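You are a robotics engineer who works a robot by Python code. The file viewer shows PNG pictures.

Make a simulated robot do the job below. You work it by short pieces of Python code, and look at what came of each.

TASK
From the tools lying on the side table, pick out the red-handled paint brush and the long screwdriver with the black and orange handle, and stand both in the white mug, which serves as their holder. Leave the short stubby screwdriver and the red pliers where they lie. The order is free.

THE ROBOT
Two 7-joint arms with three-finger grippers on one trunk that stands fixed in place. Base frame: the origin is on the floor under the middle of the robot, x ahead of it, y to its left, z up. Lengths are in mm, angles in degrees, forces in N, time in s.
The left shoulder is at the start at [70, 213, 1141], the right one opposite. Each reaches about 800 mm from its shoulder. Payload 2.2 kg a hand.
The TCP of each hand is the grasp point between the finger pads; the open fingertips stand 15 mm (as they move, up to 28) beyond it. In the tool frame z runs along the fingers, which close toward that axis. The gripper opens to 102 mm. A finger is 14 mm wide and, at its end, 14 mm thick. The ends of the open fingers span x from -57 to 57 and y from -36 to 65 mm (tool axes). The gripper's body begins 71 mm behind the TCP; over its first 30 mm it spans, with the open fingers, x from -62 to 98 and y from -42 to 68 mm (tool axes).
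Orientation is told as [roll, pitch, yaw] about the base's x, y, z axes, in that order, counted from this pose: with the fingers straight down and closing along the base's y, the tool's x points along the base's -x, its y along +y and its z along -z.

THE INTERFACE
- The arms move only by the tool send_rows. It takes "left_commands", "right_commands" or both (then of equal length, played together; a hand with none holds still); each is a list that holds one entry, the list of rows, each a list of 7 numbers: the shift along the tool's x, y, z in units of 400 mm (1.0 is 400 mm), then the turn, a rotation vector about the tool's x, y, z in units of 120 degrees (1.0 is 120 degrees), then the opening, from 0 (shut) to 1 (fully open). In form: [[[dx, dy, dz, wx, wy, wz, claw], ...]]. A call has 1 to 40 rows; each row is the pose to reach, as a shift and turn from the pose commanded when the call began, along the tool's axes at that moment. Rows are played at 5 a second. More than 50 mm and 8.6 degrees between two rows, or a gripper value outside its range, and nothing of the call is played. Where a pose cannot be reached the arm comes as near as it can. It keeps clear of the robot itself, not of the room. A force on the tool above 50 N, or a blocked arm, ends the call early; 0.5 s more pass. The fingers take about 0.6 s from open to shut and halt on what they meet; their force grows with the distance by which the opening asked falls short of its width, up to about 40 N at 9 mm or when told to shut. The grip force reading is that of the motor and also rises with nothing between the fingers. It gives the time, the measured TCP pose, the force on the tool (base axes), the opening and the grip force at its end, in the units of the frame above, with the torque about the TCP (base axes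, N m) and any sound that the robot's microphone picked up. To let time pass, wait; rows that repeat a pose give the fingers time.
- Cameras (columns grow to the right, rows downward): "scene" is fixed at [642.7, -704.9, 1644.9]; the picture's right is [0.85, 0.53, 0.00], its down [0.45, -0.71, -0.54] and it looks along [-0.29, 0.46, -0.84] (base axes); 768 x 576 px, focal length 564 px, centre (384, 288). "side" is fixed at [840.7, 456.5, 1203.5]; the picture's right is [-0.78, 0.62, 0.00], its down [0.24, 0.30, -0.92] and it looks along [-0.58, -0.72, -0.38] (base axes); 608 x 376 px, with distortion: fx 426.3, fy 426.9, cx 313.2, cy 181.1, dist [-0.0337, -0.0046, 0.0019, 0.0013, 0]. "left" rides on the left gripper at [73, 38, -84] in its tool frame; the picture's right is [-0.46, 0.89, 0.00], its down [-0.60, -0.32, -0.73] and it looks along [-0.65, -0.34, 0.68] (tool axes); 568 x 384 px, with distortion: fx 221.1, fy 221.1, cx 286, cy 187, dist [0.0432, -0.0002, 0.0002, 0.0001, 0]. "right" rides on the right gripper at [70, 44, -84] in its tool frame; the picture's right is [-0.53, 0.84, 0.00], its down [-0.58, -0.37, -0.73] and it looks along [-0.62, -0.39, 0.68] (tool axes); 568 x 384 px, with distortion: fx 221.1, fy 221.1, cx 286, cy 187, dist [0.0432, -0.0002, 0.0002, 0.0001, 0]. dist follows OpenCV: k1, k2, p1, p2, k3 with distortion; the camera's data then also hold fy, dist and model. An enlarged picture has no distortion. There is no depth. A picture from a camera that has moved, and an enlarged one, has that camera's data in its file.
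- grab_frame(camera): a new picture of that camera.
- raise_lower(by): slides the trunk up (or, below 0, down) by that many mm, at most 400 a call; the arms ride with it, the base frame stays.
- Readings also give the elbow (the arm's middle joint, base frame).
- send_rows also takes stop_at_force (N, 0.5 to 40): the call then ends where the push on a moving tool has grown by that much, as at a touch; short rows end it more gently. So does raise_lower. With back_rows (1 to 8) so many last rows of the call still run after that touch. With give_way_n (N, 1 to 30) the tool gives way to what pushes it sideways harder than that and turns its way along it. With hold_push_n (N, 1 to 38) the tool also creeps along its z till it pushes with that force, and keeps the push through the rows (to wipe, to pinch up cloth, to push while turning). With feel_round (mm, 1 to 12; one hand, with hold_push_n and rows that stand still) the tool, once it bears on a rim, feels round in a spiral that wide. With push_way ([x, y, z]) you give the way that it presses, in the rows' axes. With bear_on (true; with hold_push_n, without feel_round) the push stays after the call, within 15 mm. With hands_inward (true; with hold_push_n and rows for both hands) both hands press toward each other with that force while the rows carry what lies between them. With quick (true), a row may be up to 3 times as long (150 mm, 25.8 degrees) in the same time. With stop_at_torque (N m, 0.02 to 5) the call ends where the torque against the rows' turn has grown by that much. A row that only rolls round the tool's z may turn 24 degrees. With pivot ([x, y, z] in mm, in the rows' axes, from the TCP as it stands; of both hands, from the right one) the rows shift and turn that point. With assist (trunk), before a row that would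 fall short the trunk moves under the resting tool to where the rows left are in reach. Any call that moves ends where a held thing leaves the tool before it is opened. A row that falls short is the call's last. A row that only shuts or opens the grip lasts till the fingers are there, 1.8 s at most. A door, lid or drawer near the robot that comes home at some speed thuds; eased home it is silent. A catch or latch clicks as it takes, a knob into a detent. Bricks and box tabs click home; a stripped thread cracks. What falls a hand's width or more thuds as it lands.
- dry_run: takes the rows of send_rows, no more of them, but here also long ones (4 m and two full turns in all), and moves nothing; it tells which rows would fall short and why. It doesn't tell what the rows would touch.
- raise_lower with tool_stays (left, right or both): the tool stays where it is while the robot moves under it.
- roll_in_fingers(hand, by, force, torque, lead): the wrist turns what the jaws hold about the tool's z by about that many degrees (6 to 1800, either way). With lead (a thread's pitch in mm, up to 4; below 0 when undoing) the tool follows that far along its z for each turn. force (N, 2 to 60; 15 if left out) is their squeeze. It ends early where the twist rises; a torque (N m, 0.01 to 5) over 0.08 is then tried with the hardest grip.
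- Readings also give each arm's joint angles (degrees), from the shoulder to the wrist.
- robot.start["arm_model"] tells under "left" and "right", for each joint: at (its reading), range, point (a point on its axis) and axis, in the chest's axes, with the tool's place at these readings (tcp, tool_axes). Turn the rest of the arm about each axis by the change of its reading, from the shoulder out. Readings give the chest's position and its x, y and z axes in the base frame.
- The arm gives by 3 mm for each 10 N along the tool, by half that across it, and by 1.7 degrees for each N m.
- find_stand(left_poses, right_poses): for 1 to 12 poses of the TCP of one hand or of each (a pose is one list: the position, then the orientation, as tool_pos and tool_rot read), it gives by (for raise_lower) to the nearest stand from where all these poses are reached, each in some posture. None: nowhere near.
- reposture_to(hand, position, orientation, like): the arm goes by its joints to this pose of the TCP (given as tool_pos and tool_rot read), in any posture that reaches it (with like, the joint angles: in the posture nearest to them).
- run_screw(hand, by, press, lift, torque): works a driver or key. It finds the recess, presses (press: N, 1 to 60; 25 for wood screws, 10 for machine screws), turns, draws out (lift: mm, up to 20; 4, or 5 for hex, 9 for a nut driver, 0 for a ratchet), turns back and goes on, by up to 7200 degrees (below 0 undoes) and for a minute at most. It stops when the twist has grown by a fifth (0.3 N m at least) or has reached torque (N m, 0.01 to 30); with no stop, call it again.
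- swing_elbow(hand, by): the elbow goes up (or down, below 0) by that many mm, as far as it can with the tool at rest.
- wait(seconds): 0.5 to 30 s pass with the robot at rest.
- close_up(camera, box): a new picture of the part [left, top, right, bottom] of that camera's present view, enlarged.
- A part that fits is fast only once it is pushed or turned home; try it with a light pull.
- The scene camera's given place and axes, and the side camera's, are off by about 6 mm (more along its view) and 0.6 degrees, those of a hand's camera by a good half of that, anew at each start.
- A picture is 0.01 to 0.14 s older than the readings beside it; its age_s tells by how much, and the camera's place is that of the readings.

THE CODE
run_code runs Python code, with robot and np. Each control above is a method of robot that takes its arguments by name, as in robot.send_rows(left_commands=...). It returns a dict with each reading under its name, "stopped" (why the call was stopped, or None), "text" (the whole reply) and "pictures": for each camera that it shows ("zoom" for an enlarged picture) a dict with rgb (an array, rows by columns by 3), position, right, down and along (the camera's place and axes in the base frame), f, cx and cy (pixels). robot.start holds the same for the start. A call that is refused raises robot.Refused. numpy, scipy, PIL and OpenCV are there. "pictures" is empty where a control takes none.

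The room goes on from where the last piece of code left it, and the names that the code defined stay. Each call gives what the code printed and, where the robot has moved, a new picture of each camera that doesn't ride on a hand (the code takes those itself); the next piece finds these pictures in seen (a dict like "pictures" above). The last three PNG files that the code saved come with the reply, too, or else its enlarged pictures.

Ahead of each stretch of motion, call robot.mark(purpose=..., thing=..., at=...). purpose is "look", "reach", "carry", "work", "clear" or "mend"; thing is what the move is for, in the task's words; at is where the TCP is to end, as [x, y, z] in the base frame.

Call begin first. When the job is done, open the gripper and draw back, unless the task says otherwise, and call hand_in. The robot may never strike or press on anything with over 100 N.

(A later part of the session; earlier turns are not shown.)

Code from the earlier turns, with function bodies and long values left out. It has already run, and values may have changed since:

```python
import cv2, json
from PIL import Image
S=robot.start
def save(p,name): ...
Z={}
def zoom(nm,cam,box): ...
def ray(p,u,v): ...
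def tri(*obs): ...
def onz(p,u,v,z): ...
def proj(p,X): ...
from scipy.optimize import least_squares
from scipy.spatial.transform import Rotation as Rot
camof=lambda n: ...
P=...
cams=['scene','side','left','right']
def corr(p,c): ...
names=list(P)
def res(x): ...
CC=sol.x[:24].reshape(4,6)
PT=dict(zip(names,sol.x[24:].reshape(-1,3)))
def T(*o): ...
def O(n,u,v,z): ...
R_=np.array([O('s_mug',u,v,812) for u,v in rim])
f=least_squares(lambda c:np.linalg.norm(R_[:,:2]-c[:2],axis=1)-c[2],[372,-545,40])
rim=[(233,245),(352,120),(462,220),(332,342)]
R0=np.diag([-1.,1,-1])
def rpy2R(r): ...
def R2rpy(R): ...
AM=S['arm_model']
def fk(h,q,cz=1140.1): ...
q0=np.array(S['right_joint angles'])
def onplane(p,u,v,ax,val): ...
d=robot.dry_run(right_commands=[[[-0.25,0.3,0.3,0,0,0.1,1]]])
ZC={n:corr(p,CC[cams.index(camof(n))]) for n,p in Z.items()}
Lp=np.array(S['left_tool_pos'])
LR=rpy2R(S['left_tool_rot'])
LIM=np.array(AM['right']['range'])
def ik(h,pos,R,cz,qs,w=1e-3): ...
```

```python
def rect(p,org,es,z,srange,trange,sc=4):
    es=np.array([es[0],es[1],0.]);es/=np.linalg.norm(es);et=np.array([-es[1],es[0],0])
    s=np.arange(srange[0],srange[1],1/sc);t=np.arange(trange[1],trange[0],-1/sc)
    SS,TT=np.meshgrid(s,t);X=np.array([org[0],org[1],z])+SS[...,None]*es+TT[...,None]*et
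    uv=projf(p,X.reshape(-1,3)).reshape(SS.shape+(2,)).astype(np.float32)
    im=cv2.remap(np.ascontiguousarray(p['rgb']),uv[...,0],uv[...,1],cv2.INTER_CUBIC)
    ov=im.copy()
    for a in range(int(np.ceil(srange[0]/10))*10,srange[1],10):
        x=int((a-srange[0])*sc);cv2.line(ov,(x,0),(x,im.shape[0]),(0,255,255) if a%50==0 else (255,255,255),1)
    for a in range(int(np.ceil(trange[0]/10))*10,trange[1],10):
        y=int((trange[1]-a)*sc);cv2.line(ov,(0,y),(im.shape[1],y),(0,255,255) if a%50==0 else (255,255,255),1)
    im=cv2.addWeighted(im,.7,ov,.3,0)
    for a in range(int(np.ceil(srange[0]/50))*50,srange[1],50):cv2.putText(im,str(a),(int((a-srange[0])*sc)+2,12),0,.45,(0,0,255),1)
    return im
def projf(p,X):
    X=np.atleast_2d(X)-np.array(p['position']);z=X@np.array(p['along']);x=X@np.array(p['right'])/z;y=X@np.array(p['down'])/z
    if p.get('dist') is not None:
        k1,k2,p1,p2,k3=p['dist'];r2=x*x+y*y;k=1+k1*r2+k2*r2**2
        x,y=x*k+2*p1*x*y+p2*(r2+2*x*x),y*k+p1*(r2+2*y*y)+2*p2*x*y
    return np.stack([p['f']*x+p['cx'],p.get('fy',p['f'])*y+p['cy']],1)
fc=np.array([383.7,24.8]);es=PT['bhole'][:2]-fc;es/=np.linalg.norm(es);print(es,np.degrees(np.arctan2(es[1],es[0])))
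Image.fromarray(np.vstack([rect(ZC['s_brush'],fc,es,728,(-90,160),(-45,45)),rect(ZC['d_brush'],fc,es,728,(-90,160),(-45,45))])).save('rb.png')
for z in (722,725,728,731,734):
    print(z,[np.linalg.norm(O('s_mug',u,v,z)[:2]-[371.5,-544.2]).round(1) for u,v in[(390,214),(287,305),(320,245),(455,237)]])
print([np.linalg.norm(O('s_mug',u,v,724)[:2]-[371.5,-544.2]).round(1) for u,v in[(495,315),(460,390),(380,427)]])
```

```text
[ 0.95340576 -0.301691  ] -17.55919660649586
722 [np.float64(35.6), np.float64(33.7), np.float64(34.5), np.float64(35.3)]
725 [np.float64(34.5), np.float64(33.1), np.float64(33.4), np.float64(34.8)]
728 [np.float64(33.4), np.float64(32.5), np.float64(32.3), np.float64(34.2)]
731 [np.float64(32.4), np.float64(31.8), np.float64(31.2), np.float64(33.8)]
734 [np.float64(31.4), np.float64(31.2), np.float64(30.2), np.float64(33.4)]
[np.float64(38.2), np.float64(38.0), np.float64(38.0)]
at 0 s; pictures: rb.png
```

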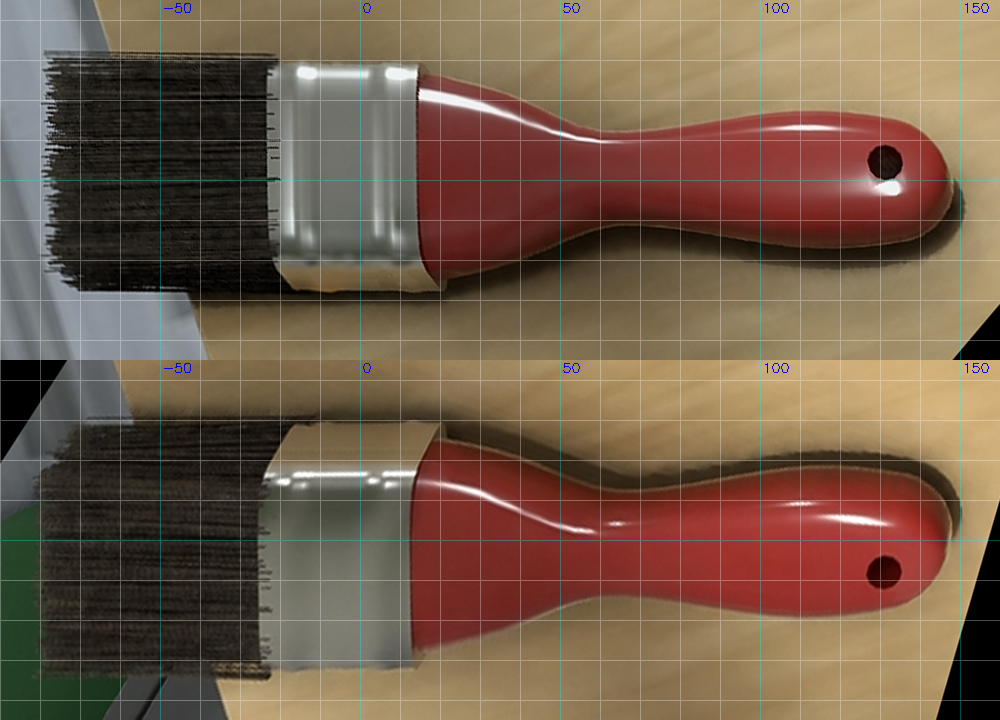

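```python
from scipy.interpolate import PchipInterpolator, CubicSpline
from scipy.spatial.transform import RotationSpline, Slerp
# finger link angle
er=LR@np.array([-.866,-.5,0]);n=np.cross(er,[0,0,1])
for u,v in[(162,110),(128,165),(133,215),(134,286)]:
    o,d=ray(ZC['d_hand'],u,v);X=o+d*((Lp-o)@n)/(d@n);print(((X-Lp)@er).round(1),(Lp-X)[2].round(1))
def path(wps,vmax=40,wmax=7.5,ease=True):
    """smooth path through (pos,R,grip) waypoints -> list of poses"""
    Pp=np.array([w[0] for w in wps],float);Rr=Rot.from_matrix([w[1] for w in wps]);G=np.array([w[2] for w in wps],float)
    seg=[max(np.linalg.norm(Pp[i+1]-Pp[i])/vmax,np.degrees((Rr[i].inv()*Rr[i+1]).magnitude())/wmax,.3) for i in range(len(wps)-1)]
    t=np.r_[0,np.cumsum(seg)];fp=PchipInterpolator(t,Pp);fg=PchipInterpolator(t,G)
    Q=Rr.as_quat()
    for i in range(1,len(Q)):
        if Q[i]@Q[i-1]<0:Q[i]*=-1
    fq=PchipInterpolator(t,Q);fr=lambda x:Rot.from_quat(fq(x))
    tt=np.linspace(0,t[-1],600);pp=fp(tt);rr=fr(tt)
    ds=np.maximum(np.linalg.norm(np.diff(pp,axis=0),axis=1)/vmax,np.degrees((rr[:-1].inv()*rr[1:]).magnitude())/wmax)+1e-6
    s=np.r_[0,np.cumsum(ds)];N=1
    while True:
        w=np.array([min(1,(i+1)/2.5,(N-i)/3) if ease else 1 for i in range(N)])
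        if w.sum()>=s[-1]:break
        N+=1
    ti=np.interp(np.cumsum(w)/w.sum()*s[-1],s,tt)
    return [(fp(x),fr(x).as_matrix(),float(np.clip(fg(x),0,1))) for x in ti]
def rows(p0,Rs,poses):
    return [[*map(float,Rs.T@(p-p0)/400),*map(float,np.degrees(Rot.from_matrix(Rs.T@R).as_rotvec())/120),g] for p,R,g in poses]
ST=dict(S)
def upd(r):
    ST.update({k:v for k,v in r.items() if k not in('pictures',)});return r
def cur(h='right'): return np.array(ST[h+'_tool_pos'],float),rpy2R(ST[h+'_tool_rot'])
def show(r): print({k:r[k] for k in r if k.startswith('right') or k in('stopped','time_s','chest position')})
es3=np.array([es[0],es[1],0]);et3=np.array([-es[1],es[0],0])
gb=np.r_[fc,0]+16*es3-6.6*et3;print(gb)
Rb=rpy2R([0,0,-7.5])
p0,Rs=cur();pl,Rl=cur('left')
def pad(a,n): return a+[a[-1]]*(n-len(a))
dz=np.array([0,0,90.])
pr=path([(p0,Rs,1),(gb+[0,0,835]+dz,Rb,.85),(gb+[0,0,747]+dz,Rb,.85)])
plf=path([(pl,Rl,1),(np.array([385,310,pl[2]]),rpy2R([0,0,20]),1)],vmax=45)
print(len(pr),len(plf))
print(robot.dry_run(right_commands=[rows(p0,Rs,pr)],left_commands=[pad(rows(pl,Rl,plf),len(pr))])['text'])
for dzz in (90,120):
  for roll in (0,5):
    pr=path([(p0,Rs,1),(np.array([600,-50,830+dzz]),rpy2R([roll,0,-90]),.85),(np.array([608,-45,752+dzz]),rpy2R([roll,0,-90]),.85)])
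    print(dzz,roll,robot.dry_run(right_commands=[rows(p0,Rs,pr)],left_commands=[pad(rows(pl,Rl,plf),len(pr))])['text'])
def handR(az,pitch,roll=0):
    """fingers point to azimuth az, pitch below level; tool +x up"""
    a,b=np.radians([az,pitch]);z=np.array([np.cos(a)*np.cos(b),np.sin(a)*np.cos(b),-np.sin(b)]);x=np.array([np.cos(a)*np.sin(b),np.sin(a)*np.sin(b),np.cos(b)])
    return np.stack([x,np.cross(z,x),z],1)@Rot.from_euler('z',roll,degrees=True).as_matrix()
MUG=np.array([371.5,-544.3])
for az in (20,0,-30,-60,-90,-110,-130):
    for zz in (850,960):
        q,e=ik('right',np.r_[MUG,zz],handR(az,27),1040,np.array([30,50,-30,100,-100,80,0]));print(az,zz,q.round(0),round(e,1),fk('right',q,1040)[2][3].round(0))
```

```text
40.0 -68.6
57.4 -43.3
56.2 -19.5
57.5 15.6
[396.96333158  13.68046605   0.        ]
16 10
right hand would fall short: row 9, 10, 11, 12, 13, 14, 15, 16 (row 9: joint 1, 2 at its end (1 is at the shoulder); short by 6.0 mm and 0.0 degrees; another posture of the arm reaches the last pose; with assist the robot looks for a place from which the rows are in reach)
90 0 right hand would fall short: row 11, 12, 13, 14, 15, 16, 17, 18 (row 11: joint 1, 2 at its end (1 is at the shoulder); short by 32.0 mm and 6.0 degrees; the last pose is in reach with the trunk moved by 50.0 mm; with assist the robot looks for a place from which the rows are in reach)
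90 5 right hand would fall short: row 11, 12, 13, 14, 15, 16, 17, 18 (row 11: joint 1, 2 at its end (1 is at the shoulder); short by 19.0 mm and 3.0 degrees; another posture of the arm reaches the last pose; with assist the robot looks for a place from which the rows are in reach)
120 0 right hand would fall short: row 10, 11, 12, 13, 14, 15, 16, 17 (row 10: joint 1, 2 at its end (1 is at the shoulder); short by 10.0 mm and 2.0 degrees; the last pose is in reach with the trunk moved by 50.0 mm; with assist the robot looks for a place from which the rows are in reach)
120 5 right hand would fall short: row 11, 12, 13, 14, 15, 16, 17, 18 (row 11: joint 1, 2 at its end (1 is at the shoulder); short by 12.0 mm and 2.0 degrees; the last pose is in reach with the trunk moved by 50.0 mm; with assist the robot looks for a place from which the rows are in reach)
20 850 [ -9.  36.  64.  98. -94.  90. -51.] 0.0 [  46. -412.  813.]
20 960 [  6.  45.  66. 101. -97. 105. -37.] 0.0 [ 103. -446.  848.]
0 850 [ -14.   28.   63.  115. -109.   77.  -32.] 0.0 [  19. -378.  791.]
0 960 [   3.   39.   67.  118. -112.   98.  -20.] 0.0 [  91. -422.  822.]
-30 850 [ -13.   20.   53.  132. -150.   72.    2.] 0.0 [  24. -337.  767.]
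-30 960 [   2.   34.   56.  136. -145.   96.    7.] 0.0 [  95. -403.  805.]
-60 850 [ -66.   79.   50.  133. -164.   90.   99.] 11.8 [  42. -513. 1008.]
-60 960 [ -15.   63.   35.  137. -164.  107.   63.] 0.0 [  61. -489.  915.]
-90 850 [ -47.  114.   18.  119. -133.  103.  142.] 0.0 [ 184. -486. 1108.]
-90 960 [ -23.  111.   15.  122. -128.  112.  125.] 0.0 [ 141. -492. 1136.]
-110 850 [ -54.  129.   17.  103. -108.  100.  152.] 0.0 [ 244. -443. 1134.]
-110 960 [ -34.  128.   16.  105. -105.  109.  139.] 0.0 [ 200. -448. 1182.]
-130 850 [-59. 142.  10.  83. -82.  95. 151.] 0.0 [ 290. -397. 1139.]
-130 960 [-42. 141.   8.  86. -83. 105. 143.] 0.0 [ 251. -400. 1196.]
at 0 s; pictures: scene, side
```

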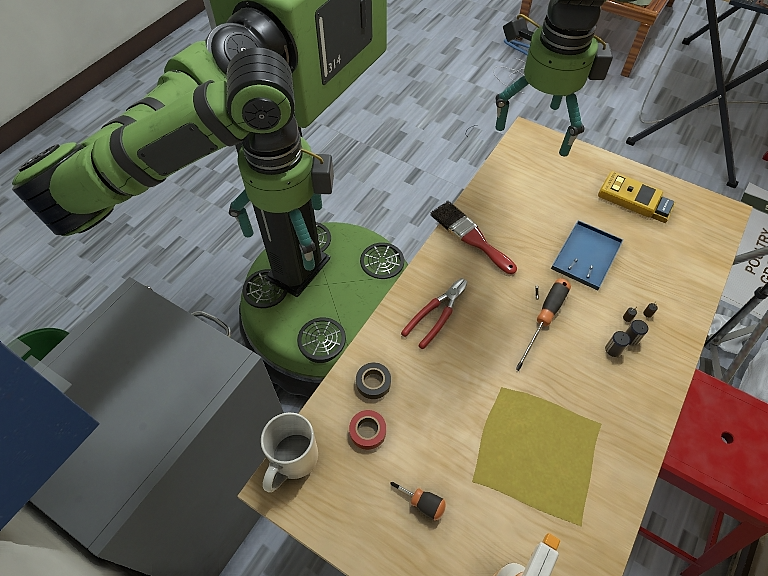

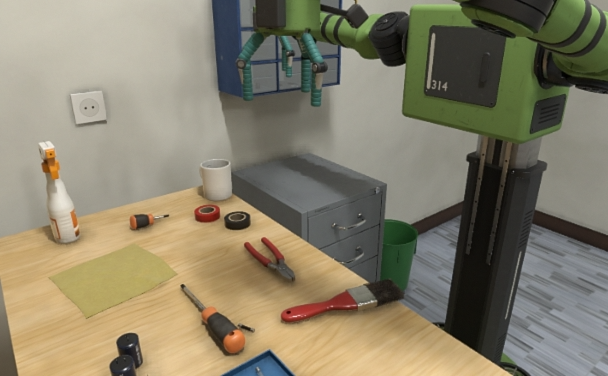

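```python
rng=np.random.default_rng(0)
def best(pos,R,cz,n=6):
    out=[]
    mid=LIM.mean(1);hr=(LIM[:,1]-LIM[:,0])/2
    for k in range(n):
        qs=mid+hr*rng.uniform(-.8,.8,7);qs[1]=rng.uniform(10,70);qs[0]=rng.uniform(0,80);qs[2]=rng.uniform(-60,60);qs[5]=abs(qs[5])*(1 if k%2 else -1)
        def f(q):
            p,Rr,_,_=fk('right',q,cz)
            return np.r_[p-pos,200*cv2.Rodrigues(Rr@R.T)[0].ravel(),2*((q-mid)/hr)**4]
        s=least_squares(f,qs,max_nfev=60)
        if np.linalg.norm(s.fun[:6])<1: out.append((np.min(hr-abs(s.x-mid)).round(0),s.x.round(0)))
    out.sort(key=lambda a:-a[0]);u=[]
    for o in out:
        if all(np.abs(o[1]-v[1]).max()>30 for v in u):u.append(o)
    return u
for cz in (1060,1140):
  for az in (30,0,-30,-60,-90,-120):
    print(cz,az,[(m,list(q.astype(int))) for m,q in best(np.r_[MUG,930],handR(az,25),cz)[:3]].__repr__().replace('np.int64','').replace('np.float64','').replace('(','').replace(')',''))
```

```text
1060 30 [34.0, [-27, 54, 63, 90, -69, 81, -56], 33.0, [-26, 53, 63, 90, 110, -82, 124], 32.0, [64, 115, -86, 90, -6, 52, -96]]
1060 0 [26.0, [-23, 38, 67, 118, -102, 71, -22], 23.0, [134, 28, 111, 118, 111, 89, -149], 21.0, [67, 126, -89, 118, -17, 9, -73]]
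1060 -30 [8.0, [36, 3, 70, 136, 13, -103, 138], 8.0, [111, 127, -111, 136, -151, 51, 57], 8.0, [-41, 44, 58, 136, 35, -62, -145]]
1060 -60 [7.0, [10, 115, -35, 137, 25, -82, -56], 7.0, [39, -14, 56, 137, -27, -76, 155], 7.0, [26, -3, 46, 137, 155, 84, -10]]
1060 -90 [21.0, [30, -2, 31, 122, 116, 86, 22], 19.0, [-30, 128, 1, 122, 59, -95, -36], 19.0, [26, 6, 25, 122, -59, -94, -153]]
1060 -120 [18.0, [47, -5, 38, 96, 84, 90, 48], 10.0, [-47, 137, 11, 96, 86, -102, -32], 10.0, [-47, 137, 11, 96, -94, 102, 148]]
1140 30 [37.0, [-26, 48, 55, 86, -70, 78, -67], 35.0, [-24, 47, 56, 86, 107, -80, 114], 30.0, [-20, 117, -57, 86, -122, -68, 34]]
1140 0 [31.0, [-9, 22, 65, 113, 69, -79, 141], 29.0, [25, 118, -81, 113, -93, -32, 9], -38.0, [-44, 39, 57, 113, 87, -43, -210]]
1140 -30 [13.0, [23, -5, 73, 131, 22, -86, 137], 13.0, [28, 115, -76, 131, -21, -49, -47], 13.0, [-14, 15, 52, 131, -150, 65, -2]]
1140 -60 [12.0, [-22, 42, 23, 132, -10, -87, -116], 4.0, [2, 4, 38, 132, 160, 74, 18], 4.0, [27, -19, 60, 132, -19, -62, 161]]
1140 -90 [22.0, [17, -1, 29, 117, 120, 83, 38], 17.0, [-49, 128, 6, 117, 54, -92, -25], 16.0, [-50, 126, 9, 117, -127, 94, 153]]
1140 -120 [19.0, [37, -4, 38, 91, -90, -90, -120], 18.0, [38, -5, 39, 91, 89, 90, 60], -0.0, [104, 59, -134, 91, -115, 115, 149]]
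at 0 s; pictures: none, as the robot has not moved
```

```python
Lend=(np.array([385,310,pl[2]]),rpy2R([0,0,20]),1)
def dry(poses,left=True):
    p0,Rs=cur();a=dict(right_commands=[rows(p0,Rs,poses)])
    if left:
        pl,Rl=cur('left');a['left_commands']=[rows(pl,Rl,[Lend]*len(poses))]
    return robot.dry_run(**a)['text']
V=lambda *a:np.array(a,float)
for d_ in (0,60,100,140):
  dz=V(0,0,d_)
  for nm,via in [('direct',[]),('low',[(V(360,-290,900)+dz,rpy2R([0,0,-2]),1)]),('out',[(V(420,-250,920)+dz,rpy2R([0,-10,-2]),1)])]:
    pr=path([(p0,Rs,1)]+via+[(gb+[0,0,825]+dz,Rb,.85),(gb+[0,0,747]+dz,Rb,.85)])
    print(d_,nm,len(pr),dry(pr)[:230])
```

```text
0 direct 17 right hand would fall short: row 10, 11, 12, 13, 14, 15, 16, 17 (row 10: joint 1, 2 at its end (1 is at the shoulder); short by 39.0 mm and 1.0 degrees; another posture of the arm reaches the last pose; with assist the robot looks
0 low 18 every row is in reach
0 out 18 every row is in reach
60 direct 16 right hand would fall short: row 9, 10, 11, 12, 13, 14, 15, 16 (row 9: joint 1, 2 at its end (1 is at the shoulder); short by 10.0 mm and 0.0 degrees; another posture of the arm reaches the last pose; with assist the robot looks f
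60 low 16 every row is in reach
60 out 17 every row is in reach
100 direct 16 right hand would fall short: row 10, 11, 12, 13, 14, 15, 16 (row 10: joint 1, 2 at its end (1 is at the shoulder); short by 39.0 mm and 1.0 degrees; another posture of the arm reaches the last pose; with assist the robot looks for
100 low 16 right hand would fall short: row 10, 11, 12, 13, 14, 15, 16 (row 10: joint 1, 2 at its end (1 is at the shoulder); short by 7.0 mm and 0.0 degrees; another posture of the arm reaches the last pose; with assist the robot looks for 
100 out 16 right hand would fall short: row 10, 11, 12, 13, 14, 15, 16 (row 10: joint 1, 2 at its end (1 is at the shoulder); short by 3.0 mm and 0.0 degrees; another posture of the arm reaches the last pose; with assist the robot looks for 
140 direct 15 right hand would fall short: row 9, 10, 11, 12, 13, 14, 15 (row 9: joint 1, 2 at its end (1 is at the shoulder); short by 15.0 mm and 0.0 degrees; another posture of the arm reaches the last pose; with assist the robot looks for a
140 low 15 right hand would fall short: row 10, 11, 12, 13, 14, 15 (row 10: joint 1, 2 at its end (1 is at the shoulder); short by 33.0 mm and 1.0 degrees; another posture of the arm reaches the last pose; with assist the robot looks for a p
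140 out 16 right hand would fall short: row 10, 11, 12, 13, 14, 15, 16 (row 10: joint 1, 2 at its end (1 is at the shoulder); short by 5.0 mm and 0.0 degrees; another posture of the arm reaches the last pose; with assist the robot looks for
at 0 s; pictures: scene, side
```

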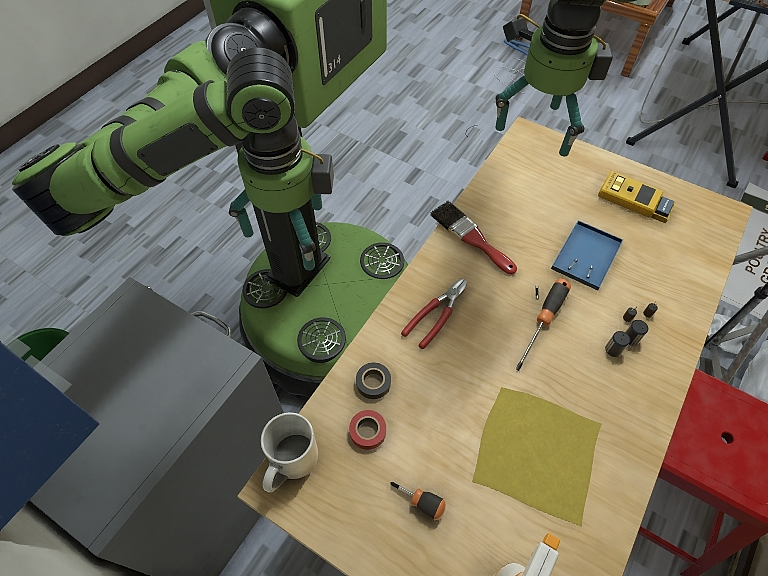

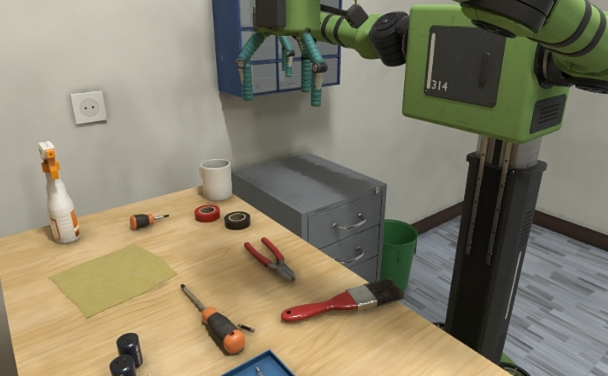

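```python
def slerp(Ra,Rb_,f): return Ra@Rot.from_rotvec(Rot.from_matrix(Ra.T@Rb_).as_rotvec()*f).as_matrix()
pr=path([(p0,Rs,1),(V(380,-260,905),rpy2R([0,0,-3]),.95),(gb+[0,0,820],Rb,.85)])
for az in (-10,10,25):
    Rm=handR(az,22,-10)
    w=[(gb+[0,0,747],Rb,.6),(gb+[5,-15,830],slerp(Rb,Rm,.03),.6),(V(490,-220,940),slerp(Rb,Rm,.5),.6),(np.r_[MUG+[35,10],970],Rm,.6),(np.r_[MUG+[35,10],840],Rm,.6)]
    pc=path(w);print(az,len(pr),len(pc),dry(pr[1::2]+[w[0]]+pc[1::2]+[pc[-1]]))
print(dry(pr))
plf=path([(pl,Rl,1),Lend],vmax=45)
for a,b in zip(pr,pad(plf,len(pr))):print(a[0].round(0),b[0].round(0))
```

```text
-10 15 30 right hand would fall short: row 21, 22, 23, 24 (row 21: joint 1, 7 at its end (1 is at the shoulder); short by 27.0 mm and 183.0 degrees; another posture of the arm reaches the last pose; with assist the robot looks for a place from which the rows are in reach)
10 15 28 every row is in reach
25 15 27 every row is in reach
every row is in reach
[ 298. -370. 1065.] [ 486.  -15. 1099.]
[ 312. -360. 1039.] [ 476.   18. 1099.]
[ 330. -345. 1008.] [ 463.   60. 1099.]
[ 347. -327.  977.] [ 450.  102. 1099.]
[ 363. -305.  947.] [ 437.  143. 1099.]
[ 375. -279.  920.] [ 424.  185. 1099.]
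[ 382. -248.  897.] [ 411.  227. 1099.]
[ 386. -214.  878.] [ 398.  268. 1099.]
[ 390. -178.  861.] [ 389.  296. 1099.]
[ 392. -141.  847.] [ 385.  310. 1099.]
[ 394. -103.  836.] [ 385.  310. 1099.]
[396. -65. 828.] [ 385.  310. 1099.]
[397. -26. 823.] [ 385.  310. 1099.]
[397.   1. 821.] [ 385.  310. 1099.]
[397.  14. 820.] [ 385.  310. 1099.]
at 0 s; pictures: scene, side
```

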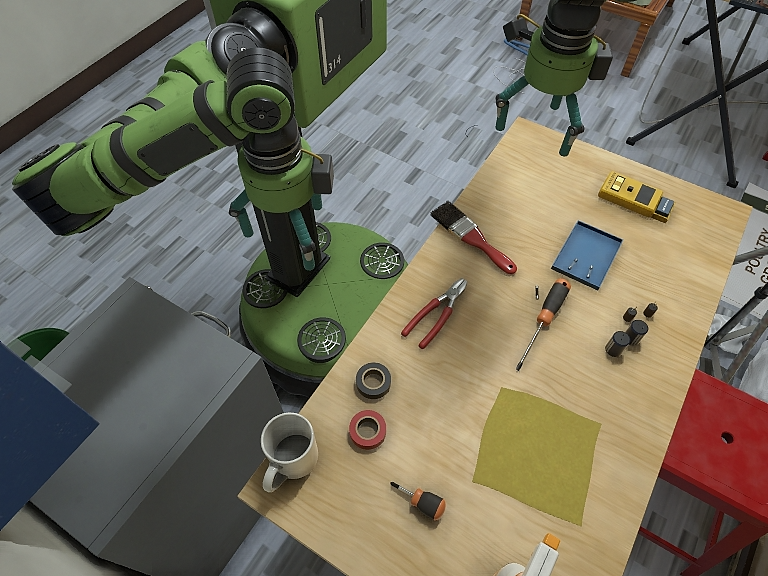

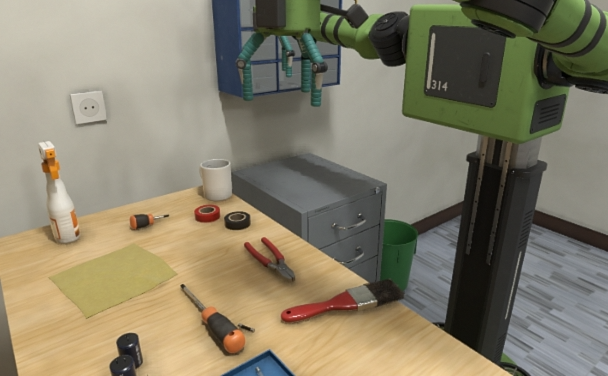

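```python
robot.mark(purpose='reach',thing='red-handled paint brush',at=[float(gb[0]),float(gb[1]),748.])
r=upd(robot.send_rows(right_commands=[rows(p0,Rs,pr)],left_commands=[rows(pl,Rl,pad(plf,len(pr)))]));show(r);print(r['left_tool_pos'])
def grab(nm,cam='right',sv=True):
    Z[nm]=robot.grab_frame(camera=cam)['pictures'][cam]
    if sv: Image.fromarray(Z[nm]['rgb']).resize((1136,768),Image.LANCZOS).save(nm+'.png')
grab('r1')
Image.fromarray(np.vstack([rect(Z['r1'],fc,es,735,(-90,160),(-45,45)),rect(ZC['s_brush'],fc,es,735,(-90,160),(-45,45))])).save('rb.png')
zoom('d_1','side',[250,150,450,330])
```

```text
{'stopped': None, 'time_s': 3.6, 'right_tool_pos': [397.6, 15.3, 823.0], 'right_tool_rot': [0.1, -0.2, -7.5], 'right_wrist_force': [0.7, 0.2, 0.0], 'right_ft_torque': [-0.02, 0.03, -0.01], 'right_grip_width': 85.9, 'right_grip_force': 0.1, 'right_joint angles': [61.2, 13.6, -77.8, 101.4, -116.8, 99.3, -90.1], 'right_elbow': [334.9, -253.7, 1001.9], "right joints allow a turn about the tool's z of": [270.0, -90.0], 'chest position': [0.1, 0.1, 1140.6]}
[384.3, 309.6, 1101.1]
d_1 {'f': 891.2, 'cx': 226.7, 'cy': 65.3} (378, 608, 3)
at 4 s; pictures: scene, side, r1.png, rb.png, d_1.png
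```

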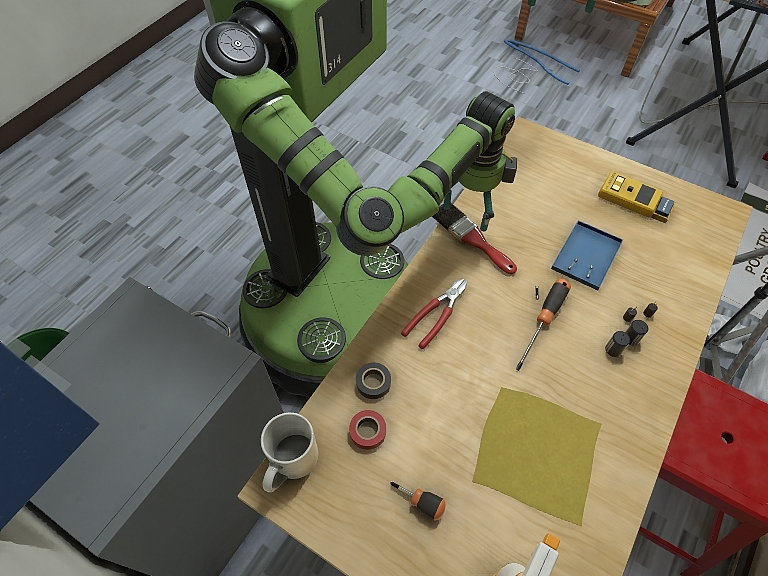

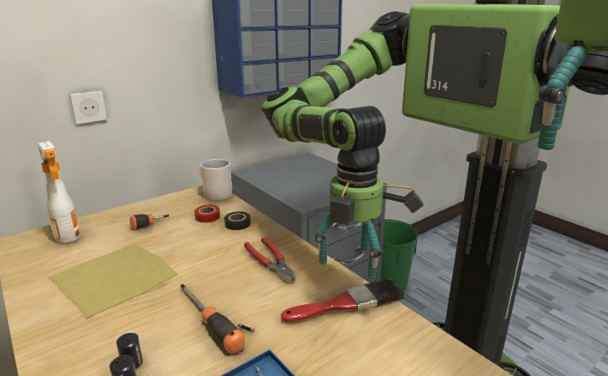

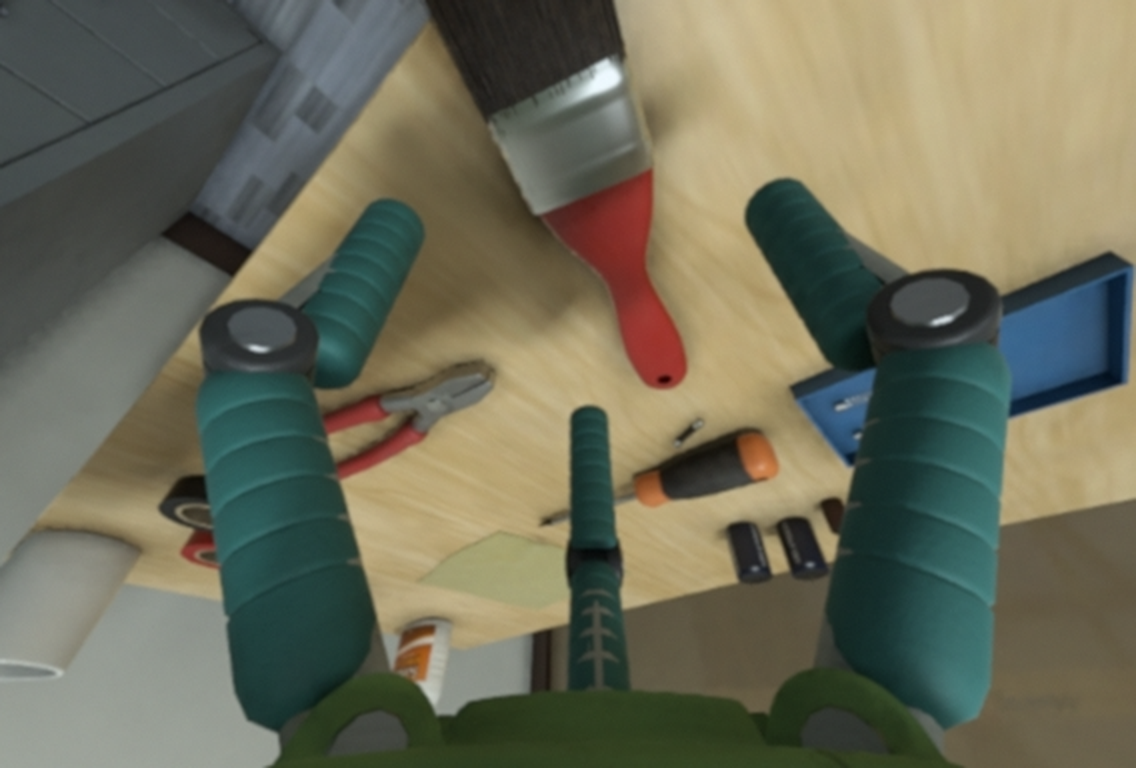

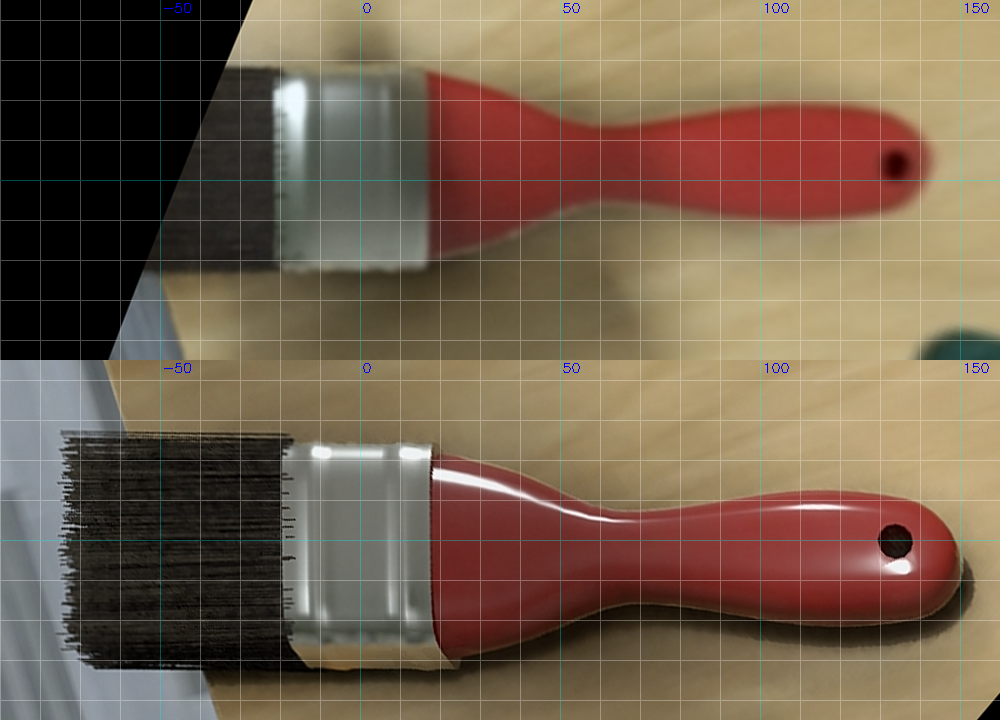

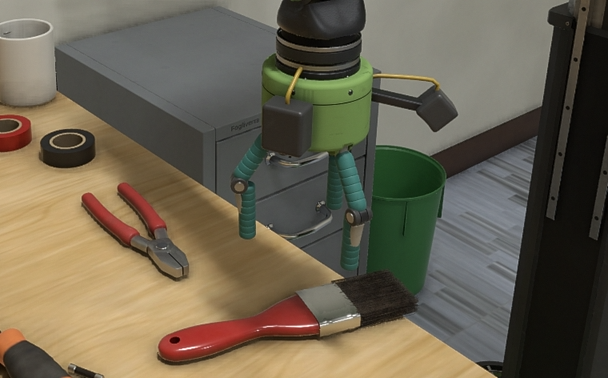

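```python
rr=robot.grab_frame(camera='right');print([k for k in rr]);print(rr['text'])
zoom('s_f1','scene',[430,170,530,250]);zoom('d_f1','side',[305,230,405,300]);zoom('r_1z','right',[260,170,420,280])
p1,R1=cur();print(R1.T@(Z['r1']['position']-p1),R1.T@Z['r1']['along'],Rs.T@(Z['right0']['position']-p0),Rs.T@Z['right0']['along'])
```

```text
['stopped', 'text', 'taken', 'pictures']
taken
s_f1 {'f': 4059.8, 'cx': -307.2, 'cy': 849.6} (576, 768, 3)
d_f1 {'f': 2293.9, 'cx': 78.6, 'cy': -262.6} (378, 608, 3)
r_1z {'f': 775.0, 'cx': 98.2, 'cy': 59.6} (383, 568, 3)
[ 68.53521264  43.33129362 -83.26423975] [-0.61578069 -0.39023634  0.6844736 ] [ 69.16715931  45.72053274 -84.07940866] [-0.6185088  -0.39107802  0.68152154]
at 4 s; pictures: s_f1.png, d_f1.png, r_1z.png
```

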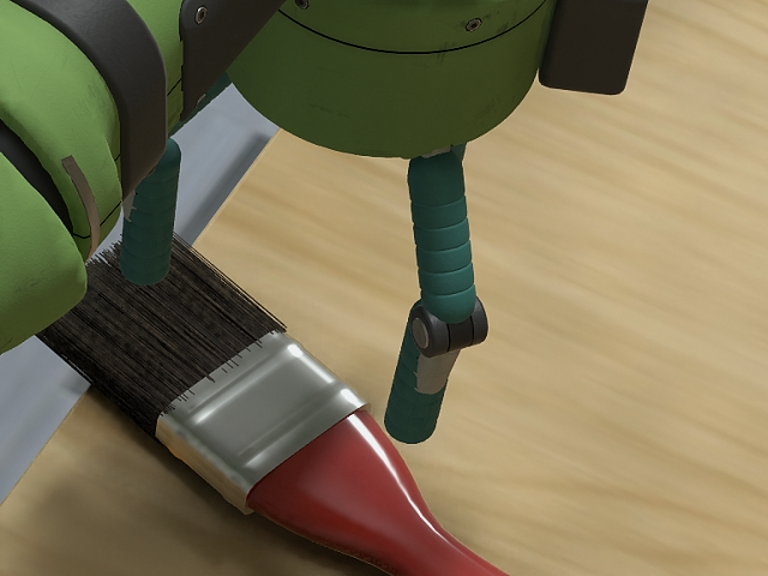

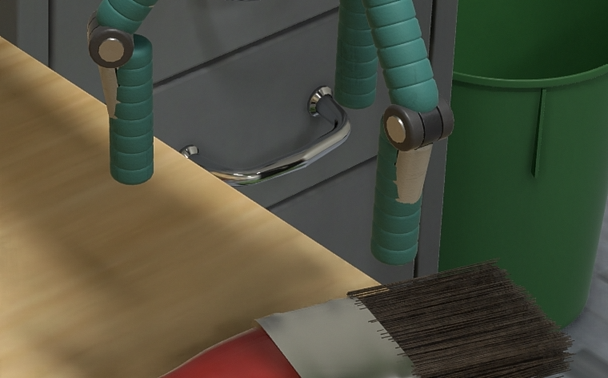

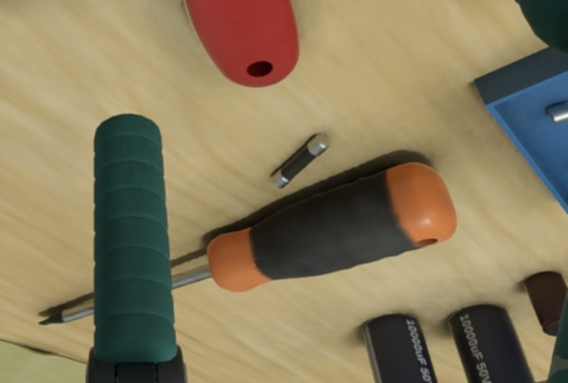

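```python
for n,o in {'bhole':('r_1z',260,68.5),'fuseA':('r_1z',318,145),'fuseB':('r_1z',280,180),'tray':('r_1z',487,106),'sdtip':('r_1z',39,323),'sdhole':('r_1z',427,243),'sand':('r1',249,265.5),'sand2':('r1',209,290)}.items():P[n].append(o)
P['fer1']=[('s_brush',400,219),('d_brush',371,208),('r1',326.5,84)]
P['fer2']=[('s_brush',303,291),('d_brush',319,142),('r1',267,107.5)]
P['fer3']=[('s_brush',329,157),('d_brush',457,189),('r1',310.5,27)]
P['fer4']=[('s_brush',226,228),('d_brush',399,121),('r1',244,60.5)]
FD={'A':V(-.866,-.5,0),'B':V(.866,-.5,0),'C':V(0,1,0)}
FO=[(Lp,LR,57.5,0,[('d_hand','A',134,286),('d_hand','C',321,302),('d_hand','B',293,263),('s_lhand','A',397,519),('s_lhand','C',366,362),('s_lhand','B',180,433)]),
    (p1,R1,50.2,1,[('s_f1','A',410,425),('s_f1','B',146,270),('d_f1','A',132,174),('d_f1','C',394,253),('d_f1','B',355,99)])]
def corr2(n,C):
    p=Z[n];i=cams.index(camof(n));c=C[i]
    if i>=2:
        B=np.stack([p['right'],p['down'],p['along']],1);c=np.r_[B@c[:3],B@c[3:]]
    return corr(p,c)
def BA():
    global CC,PT,ZC,names
    names=list(P);X0=np.array([tri(*P[n])[0] for n in names]);nf=len(FO)
    def res(x):
        C=x[:24].reshape(4,6);E=x[24:24+4*nf].reshape(-1,4);X=x[24+4*nf:].reshape(-1,3);r=[];cache={}
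        def g(n):
            if n not in cache:cache[n]=corr2(n,C)
            return cache[n]
        for i,n in enumerate(names):
            for p,u,v in P[n]:
                q=g(p);sg=max(.7,.6*q['f']/np.linalg.norm(X0[i]-q['position']))
                r+=list((projf(q,X[i])[0]-[u,v])/sg)
        for k,(pp,RR,rad,_,obs) in enumerate(FO):
            for p,fn,u,v in obs:
                X_=pp+E[k,:3]+RR@(FD[fn]*rad+[0,0,prot(rad)+E[k,3]]);q=g(p)
                r+=list((projf(q,X_)[0]-[u,v])/(.6*q['f']/np.linalg.norm(X_-q['position'])))
            r+=list(E[k,:3]/.8)+[E[k,3]/(.3 if k==0 else 1.5)]
        for i in range(4):
            s=1 if i<2 else .55
            r+=list(C[i,:3]/(4*s))+list(C[i,3:]/(.4*s))
        return np.array(r)
    sol=least_squares(res,np.r_[np.zeros(24+4*nf),X0.ravel()],loss='soft_l1')
    CC=sol.x[:24].reshape(4,6);print(CC.round(2),sol.x[24:24+4*nf].round(1),np.abs(sol.fun).max(),np.std(sol.fun))
    PT=dict(zip(names,sol.x[24+4*nf:].reshape(-1,3)))
    for n in names:print(n,PT[n].round(1))
    ZC={n:corr2(n,CC) for n in Z}
prot=lambda r:28-(60-np.sqrt(60**2-(r-20.7)**2))
BA();print([prot(r).round(1) for r in(58,50.2,38.5,31)])
Image.fromarray(np.vstack([rect(ZC['r1'],fc,es,733,(-90,160),(-45,45)),rect(ZC['s_brush'],fc,es,728,(-90,160),(-45,45))])).save('rb.png')
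```

```text
[[-1.7  -2.47 -1.19  0.74  0.18 -0.06]
 [-6.64 -5.54 -1.99  0.06  0.23  0.09]
 [ 1.91  0.07 -3.05 -0.01  0.03  0.09]
 [-2.22  0.47  8.1  -0.09 -0.17  0.53]] [-0.5  0.5 -0.2  0.   1.2 -0.2  0.3 -1.2] 4.5110100529555215 0.8522586199734782
bhole [511.  -16.4 735.9]
sdhole [617.7 -12.2 753.5]
sdtip [ 615.5 -210.9  726. ]
fuseA [573.9 -26.9 725.2]
fuseB [584.7 -50.1 724.7]
tray [578.4  30.5 733.3]
mug [ 371.5 -544.6  813.1]
rtape [ 449.9 -446.2  739.6]
btape [ 410.6 -366.8  739.2]
stub [ 527.4 -500.1  726.6]
corner [ 332.5 -641.8  717.6]
sand [ 606.3 -254.5  722.5]
sand2 [ 638.1 -426.1  722.3]
sand3 [ 777.3 -225.5  724.9]
sand4 [ 808.3 -394.   723.2]
sdj [ 614.8 -102.9  735.9]
fer1 [408.8  40.7 737.4]
fer2 [394.6  -4.1 735.3]
fer3 [374.8  51.9 737.1]
fer4 [360.4   6.6 735.8]
[np.float64(15.0), np.float64(20.2), np.float64(25.3), np.float64(27.1)]
at 4 s; pictures: rb.png
```

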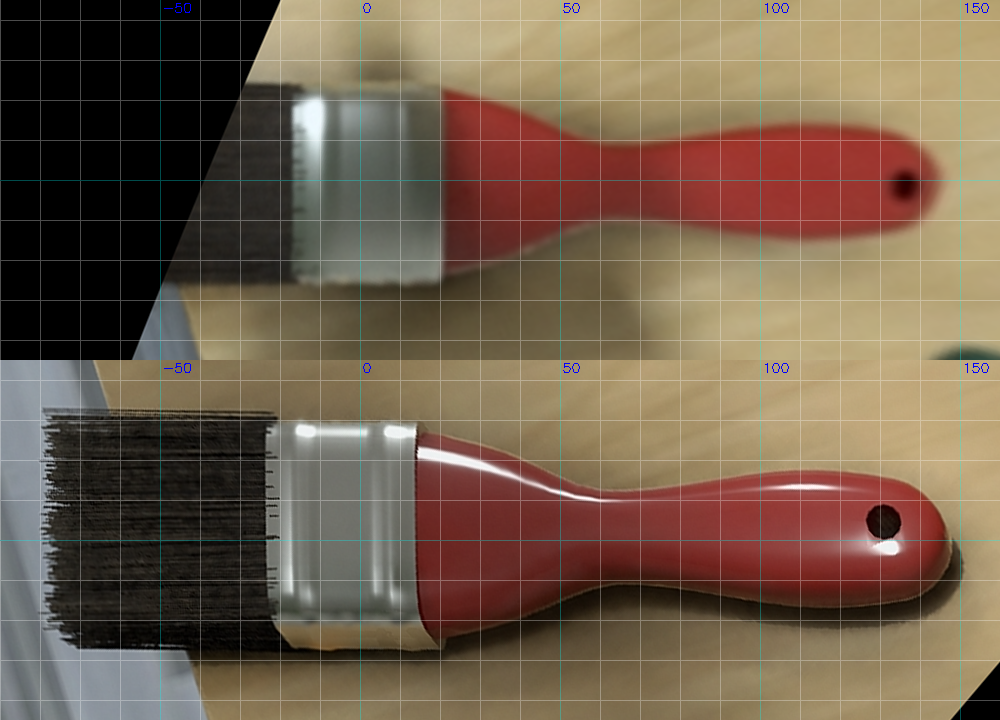

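```python
CMD={'right':(gb+[0,0,820],Rb)}
def go(poses,**kw):
    p,R=cur();r=upd(robot.send_rows(right_commands=[rows(p,R,poses)],**kw));show(r);return r
gb=np.r_[fc,0]+17.5*es3-7.2*et3;print(gb)
# the hand stands about 2 mm above its aim; count from midway
ST['right_tool_pos']=list((p1+CMD['right'][0])/2)
p,R=cur()
G=gb+[0,0,747.5]
ps=path([(p,R,.85),(G,Rb,.85)],vmax=22)+[(G,Rb,.72),(G,Rb,.62),(G,Rb,.53)]
r=go(ps);print(r['text'])
grab('r2');zoom('d_2','side',[270,230,420,330]);zoom('s_2','scene',[415,180,535,290])
```

```text
[398.21242563  12.6558861    0.        ]
{'stopped': None, 'time_s': 7.0, 'right_tool_pos': [398.9, 12.3, 745.1], 'right_tool_rot': [-0.1, 0.2, -7.4], 'right_wrist_force': [-0.5, 0.1, 1.4], 'right_mean force': [-0.11, -0.17, 0.01], 'right_ft_torque': [0.0, 0.02, -0.03], 'right_grip_width': 61.9, 'right_grip_force': 36.1, 'right_joint angles': [55.2, 13.3, -82.5, 93.8, -123.6, 90.9, -94.5], 'right_elbow': [318.4, -253.0, 970.4], "right joints allow a turn about the tool's z of": [290.0, -80.0], 'chest position': [0.3, 0.2, 1140.0]}
time_s: 7.0
left_tool_pos: [384.2, 309.6, 1101.1]
left_tool_rot: [0.1, 0.0, 20.1]
left_wrist_force: [-0.1, -0.9, -0.6]
left_mean force: [0.1, -0.13, -0.12]
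left_ft_torque: [-0.01, 0.0, -0.01]
left_grip_width: 100.0
left_grip_force: 0.0
left_joint angles: [117.4, 67.9, -88.1, 112.1, -69.2, 111.1, -111.7]
left_elbow: [196.4, 483.6, 1205.1]
right_tool_pos: [398.9, 12.3, 745.1]
right_tool_rot: [-0.1, 0.2, -7.4]
right_wrist_force: [-0.5, 0.1, 1.4]
right_mean force: [-0.11, -0.17, 0.01]
right_ft_torque: [0.0, 0.02, -0.03]
right_grip_width: 61.9
right_grip_force: 36.1
right_joint angles: [55.2, 13.3, -82.5, 93.8, -123.6, 90.9, -94.5]
right_elbow: [318.4, -253.0, 970.4]
right joints allow a turn about the tool's z of: [290.0, -80.0]
trunk travel left (down, up): [-678.0, 262.0]
chest position: [0.3, 0.2, 1140.0]
chest axes: [[1.0, 0.0, 0.0], [0.0, 1.0, 0.0], [0.0, 0.0, 1.0]]
d_2 {'f': 1603.2, 'cx': 184.1, 'cy': -183.5} (378, 608, 3)
s_2 {'f': 2952.6, 'cx': -92.5, 'cy': 565.5} (576, 768, 3)
at 7 s; pictures: scene, side, r2.png, d_2.png, s_2.png
```

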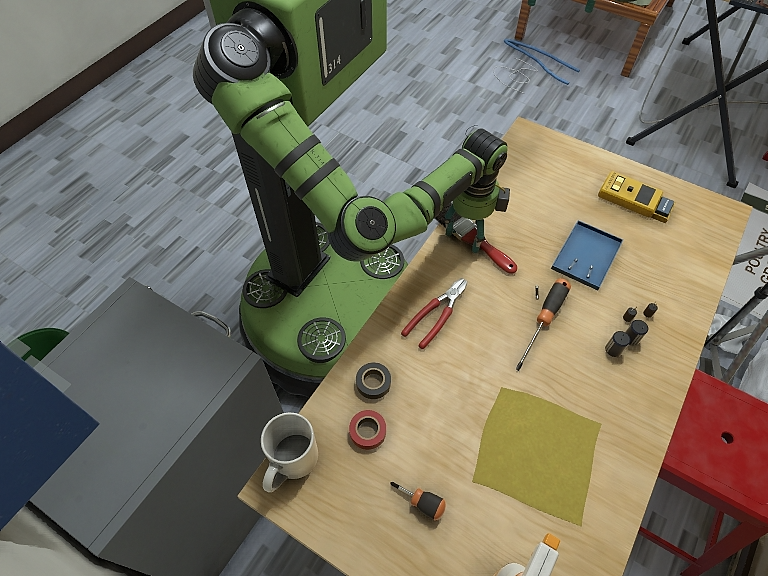

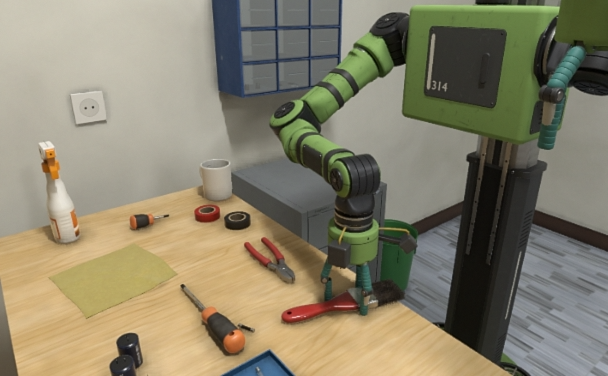

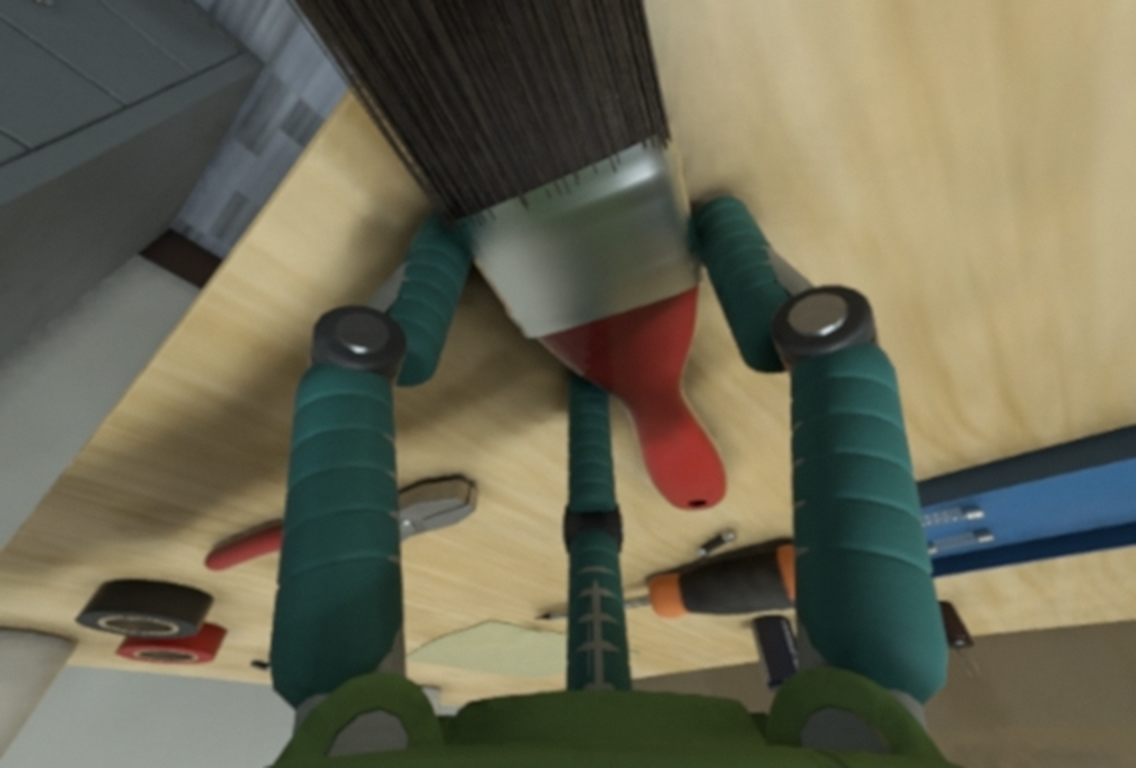

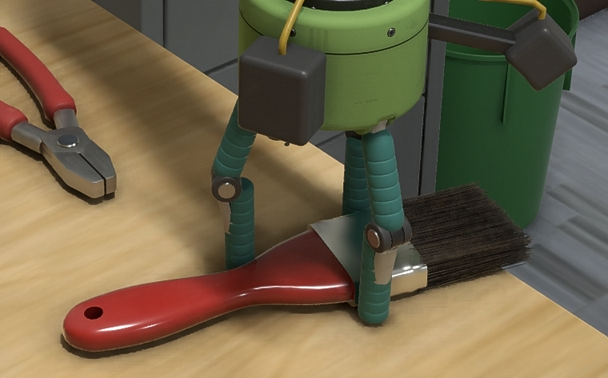

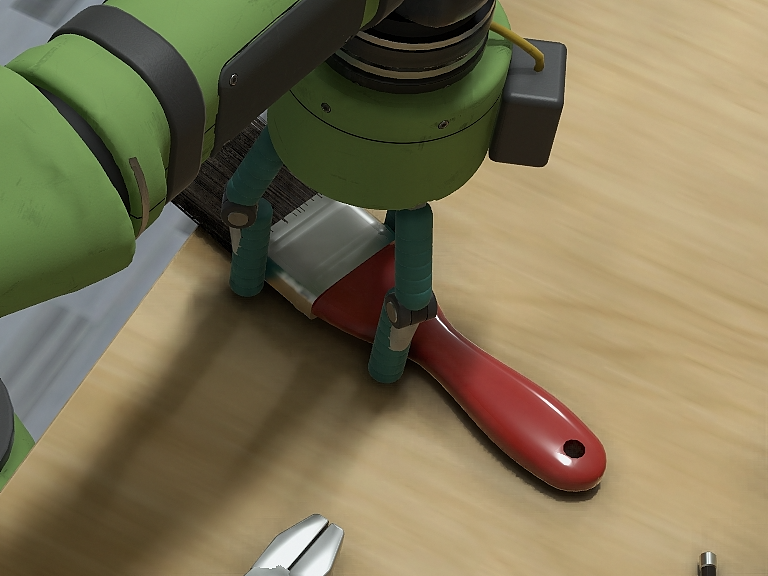

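```python
ZC={n:corr2(n,CC) for n in Z}
p2,R2=cur()
hole,e=T(('s_2',574,449),('d_2',93.5,313),('r2',348.5,251.5));print(hole,e)
f1=O('r2',349.5,142,736);f2=O('r2',264,169,736);f3=O('r2',331,68,736);f4=O('r2',228,110,736);fcn=(f1+f2+f3+f4)/4;print(f1,f2,f3,f4,fcn)
u=np.r_[(fcn-hole)[:2],0];u/=np.linalg.norm(u);print(u)
foot=np.r_[hole[:2],728]-14*u
# brush frame: x from handle end to bristles, z along the fingers
RBr=np.stack([u,np.cross([0,0,-1],u),[0,0,-1]],1)
B_R=R2.T@RBr;B_p=R2.T@(foot-p2);print(B_p,B_R.round(3))
def tool_for(footw,Robj,op=None,oR=None):
    op=B_p if op is None else op;oR=B_R if oR is None else oR
    R=Robj@oR.T;return footw-R@op,R
AZ=20;ea=V(np.cos(np.radians(AZ)),np.sin(np.radians(AZ)),0);el=V(-ea[1],ea[0],0)
MUG=PT['mug'][:2].copy();M=lambda a,l,z:np.r_[MUG,z]+a*ea+l*el
ph,Rh=tool_for(M(-5,0,840),handR(AZ,20));print(ph,R2rpy(Rh))
g=.53
w=[(p2,R2,g),(p2+[3,-8,70],slerp(R2,Rh,.02),g),(V(490,-220,945),slerp(R2,Rh,.5),g),(ph+[40,90,22],slerp(R2,Rh,.9),g),(ph,Rh,g)]
pc=path(w);print(len(pc),dry(pc,False))
for p,R,_ in pc:print(p.round(0),(p+R@B_p).round(0),(p-213*R[:,2]).round(0))
pe,Re=tool_for(M(-28,0,728),handR(AZ,30))
print(dry(pc+path([(ph,Rh,g),(pe,Re,g),(pe-60*Re[:,2],Re,g)]),False))
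```

```text
[511.1 -14.  735.5] [0.1, 0.7, 0.7]
[408.6  42.8 736. ] [394.4  -1.2 736. ] [374.3  53.5 736. ] [360.1  11.  736. ] [384.35   26.525 736.   ]
[-0.95250047  0.30453713  0.        ]
[-128.48480032  -14.11152113   16.67626043] [[ 0.984 -0.179 -0.003]
 [ 0.179  0.984  0.002]
 [ 0.003 -0.002  1.   ]]
[ 389.96568917 -528.19140936  966.95601545] [  26.34489074   67.76637937 -131.71129265]
24 every row is in reach
[399.  11. 761.] [525. -20. 744.] [400.  11. 974.]
[400.   8. 792.] [525. -24. 775.] [ 401.    5. 1005.]
[405.  -2. 830.] [528. -40. 811.] [ 405.  -13. 1043.]
[416. -23. 857.] [534. -72. 835.] [ 415.  -50. 1069.]
[428. -44. 875.] [ 540. -104.  848.] [ 423.  -87. 1083.]
[439. -66. 888.] [ 545. -134.  856.] [ 430. -124. 1093.]
[450. -88. 899.] [ 548. -164.  861.] [ 434. -160. 1099.]
[ 460. -110.  909.] [ 550. -193.  865.] [ 437. -195. 1102.]
[ 470. -133.  917.] [ 551. -222.  867.] [ 437. -230. 1104.]
[ 478. -157.  926.] [ 550. -249.  868.] [ 435. -264. 1104.]
[ 485. -182.  933.] [ 547. -277.  868.] [ 431. -298. 1104.]
[ 490. -209.  942.] [ 541. -304.  869.] [ 423. -331. 1103.]
[ 489. -237.  950.] [ 531. -331.  870.] [ 410. -364. 1102.]
[ 486. -263.  958.] [ 518. -355.  871.] [ 393. -392. 1100.]
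[ 481. -288.  966.] [ 503. -375.  871.] [ 375. -417. 1098.]
[ 474. -312.  972.] [ 488. -394.  871.] [ 355. -440. 1094.]
[ 466. -337.  978.] [ 471. -412.  871.] [ 334. -460. 1091.]
[ 457. -363.  983.] [ 455. -429.  871.] [ 313. -480. 1087.]
[ 447. -391.  986.] [ 438. -448.  870.] [ 291. -500. 1082.]
[ 435. -422.  989.] [ 421. -469.  868.] [ 269. -522. 1076.]
[ 422. -459.  987.] [ 403. -495.  863.] [ 246. -547. 1068.]
[ 406. -494.  978.] [ 385. -521.  852.] [ 224. -573. 1054.]
[ 395. -517.  971.] [ 373. -538.  844.] [ 209. -589. 1044.]
[ 390. -528.  967.] [ 367. -546.  840.] [ 202. -597. 1039.]
every row is in reach
at 7 s; pictures: scene, side
```

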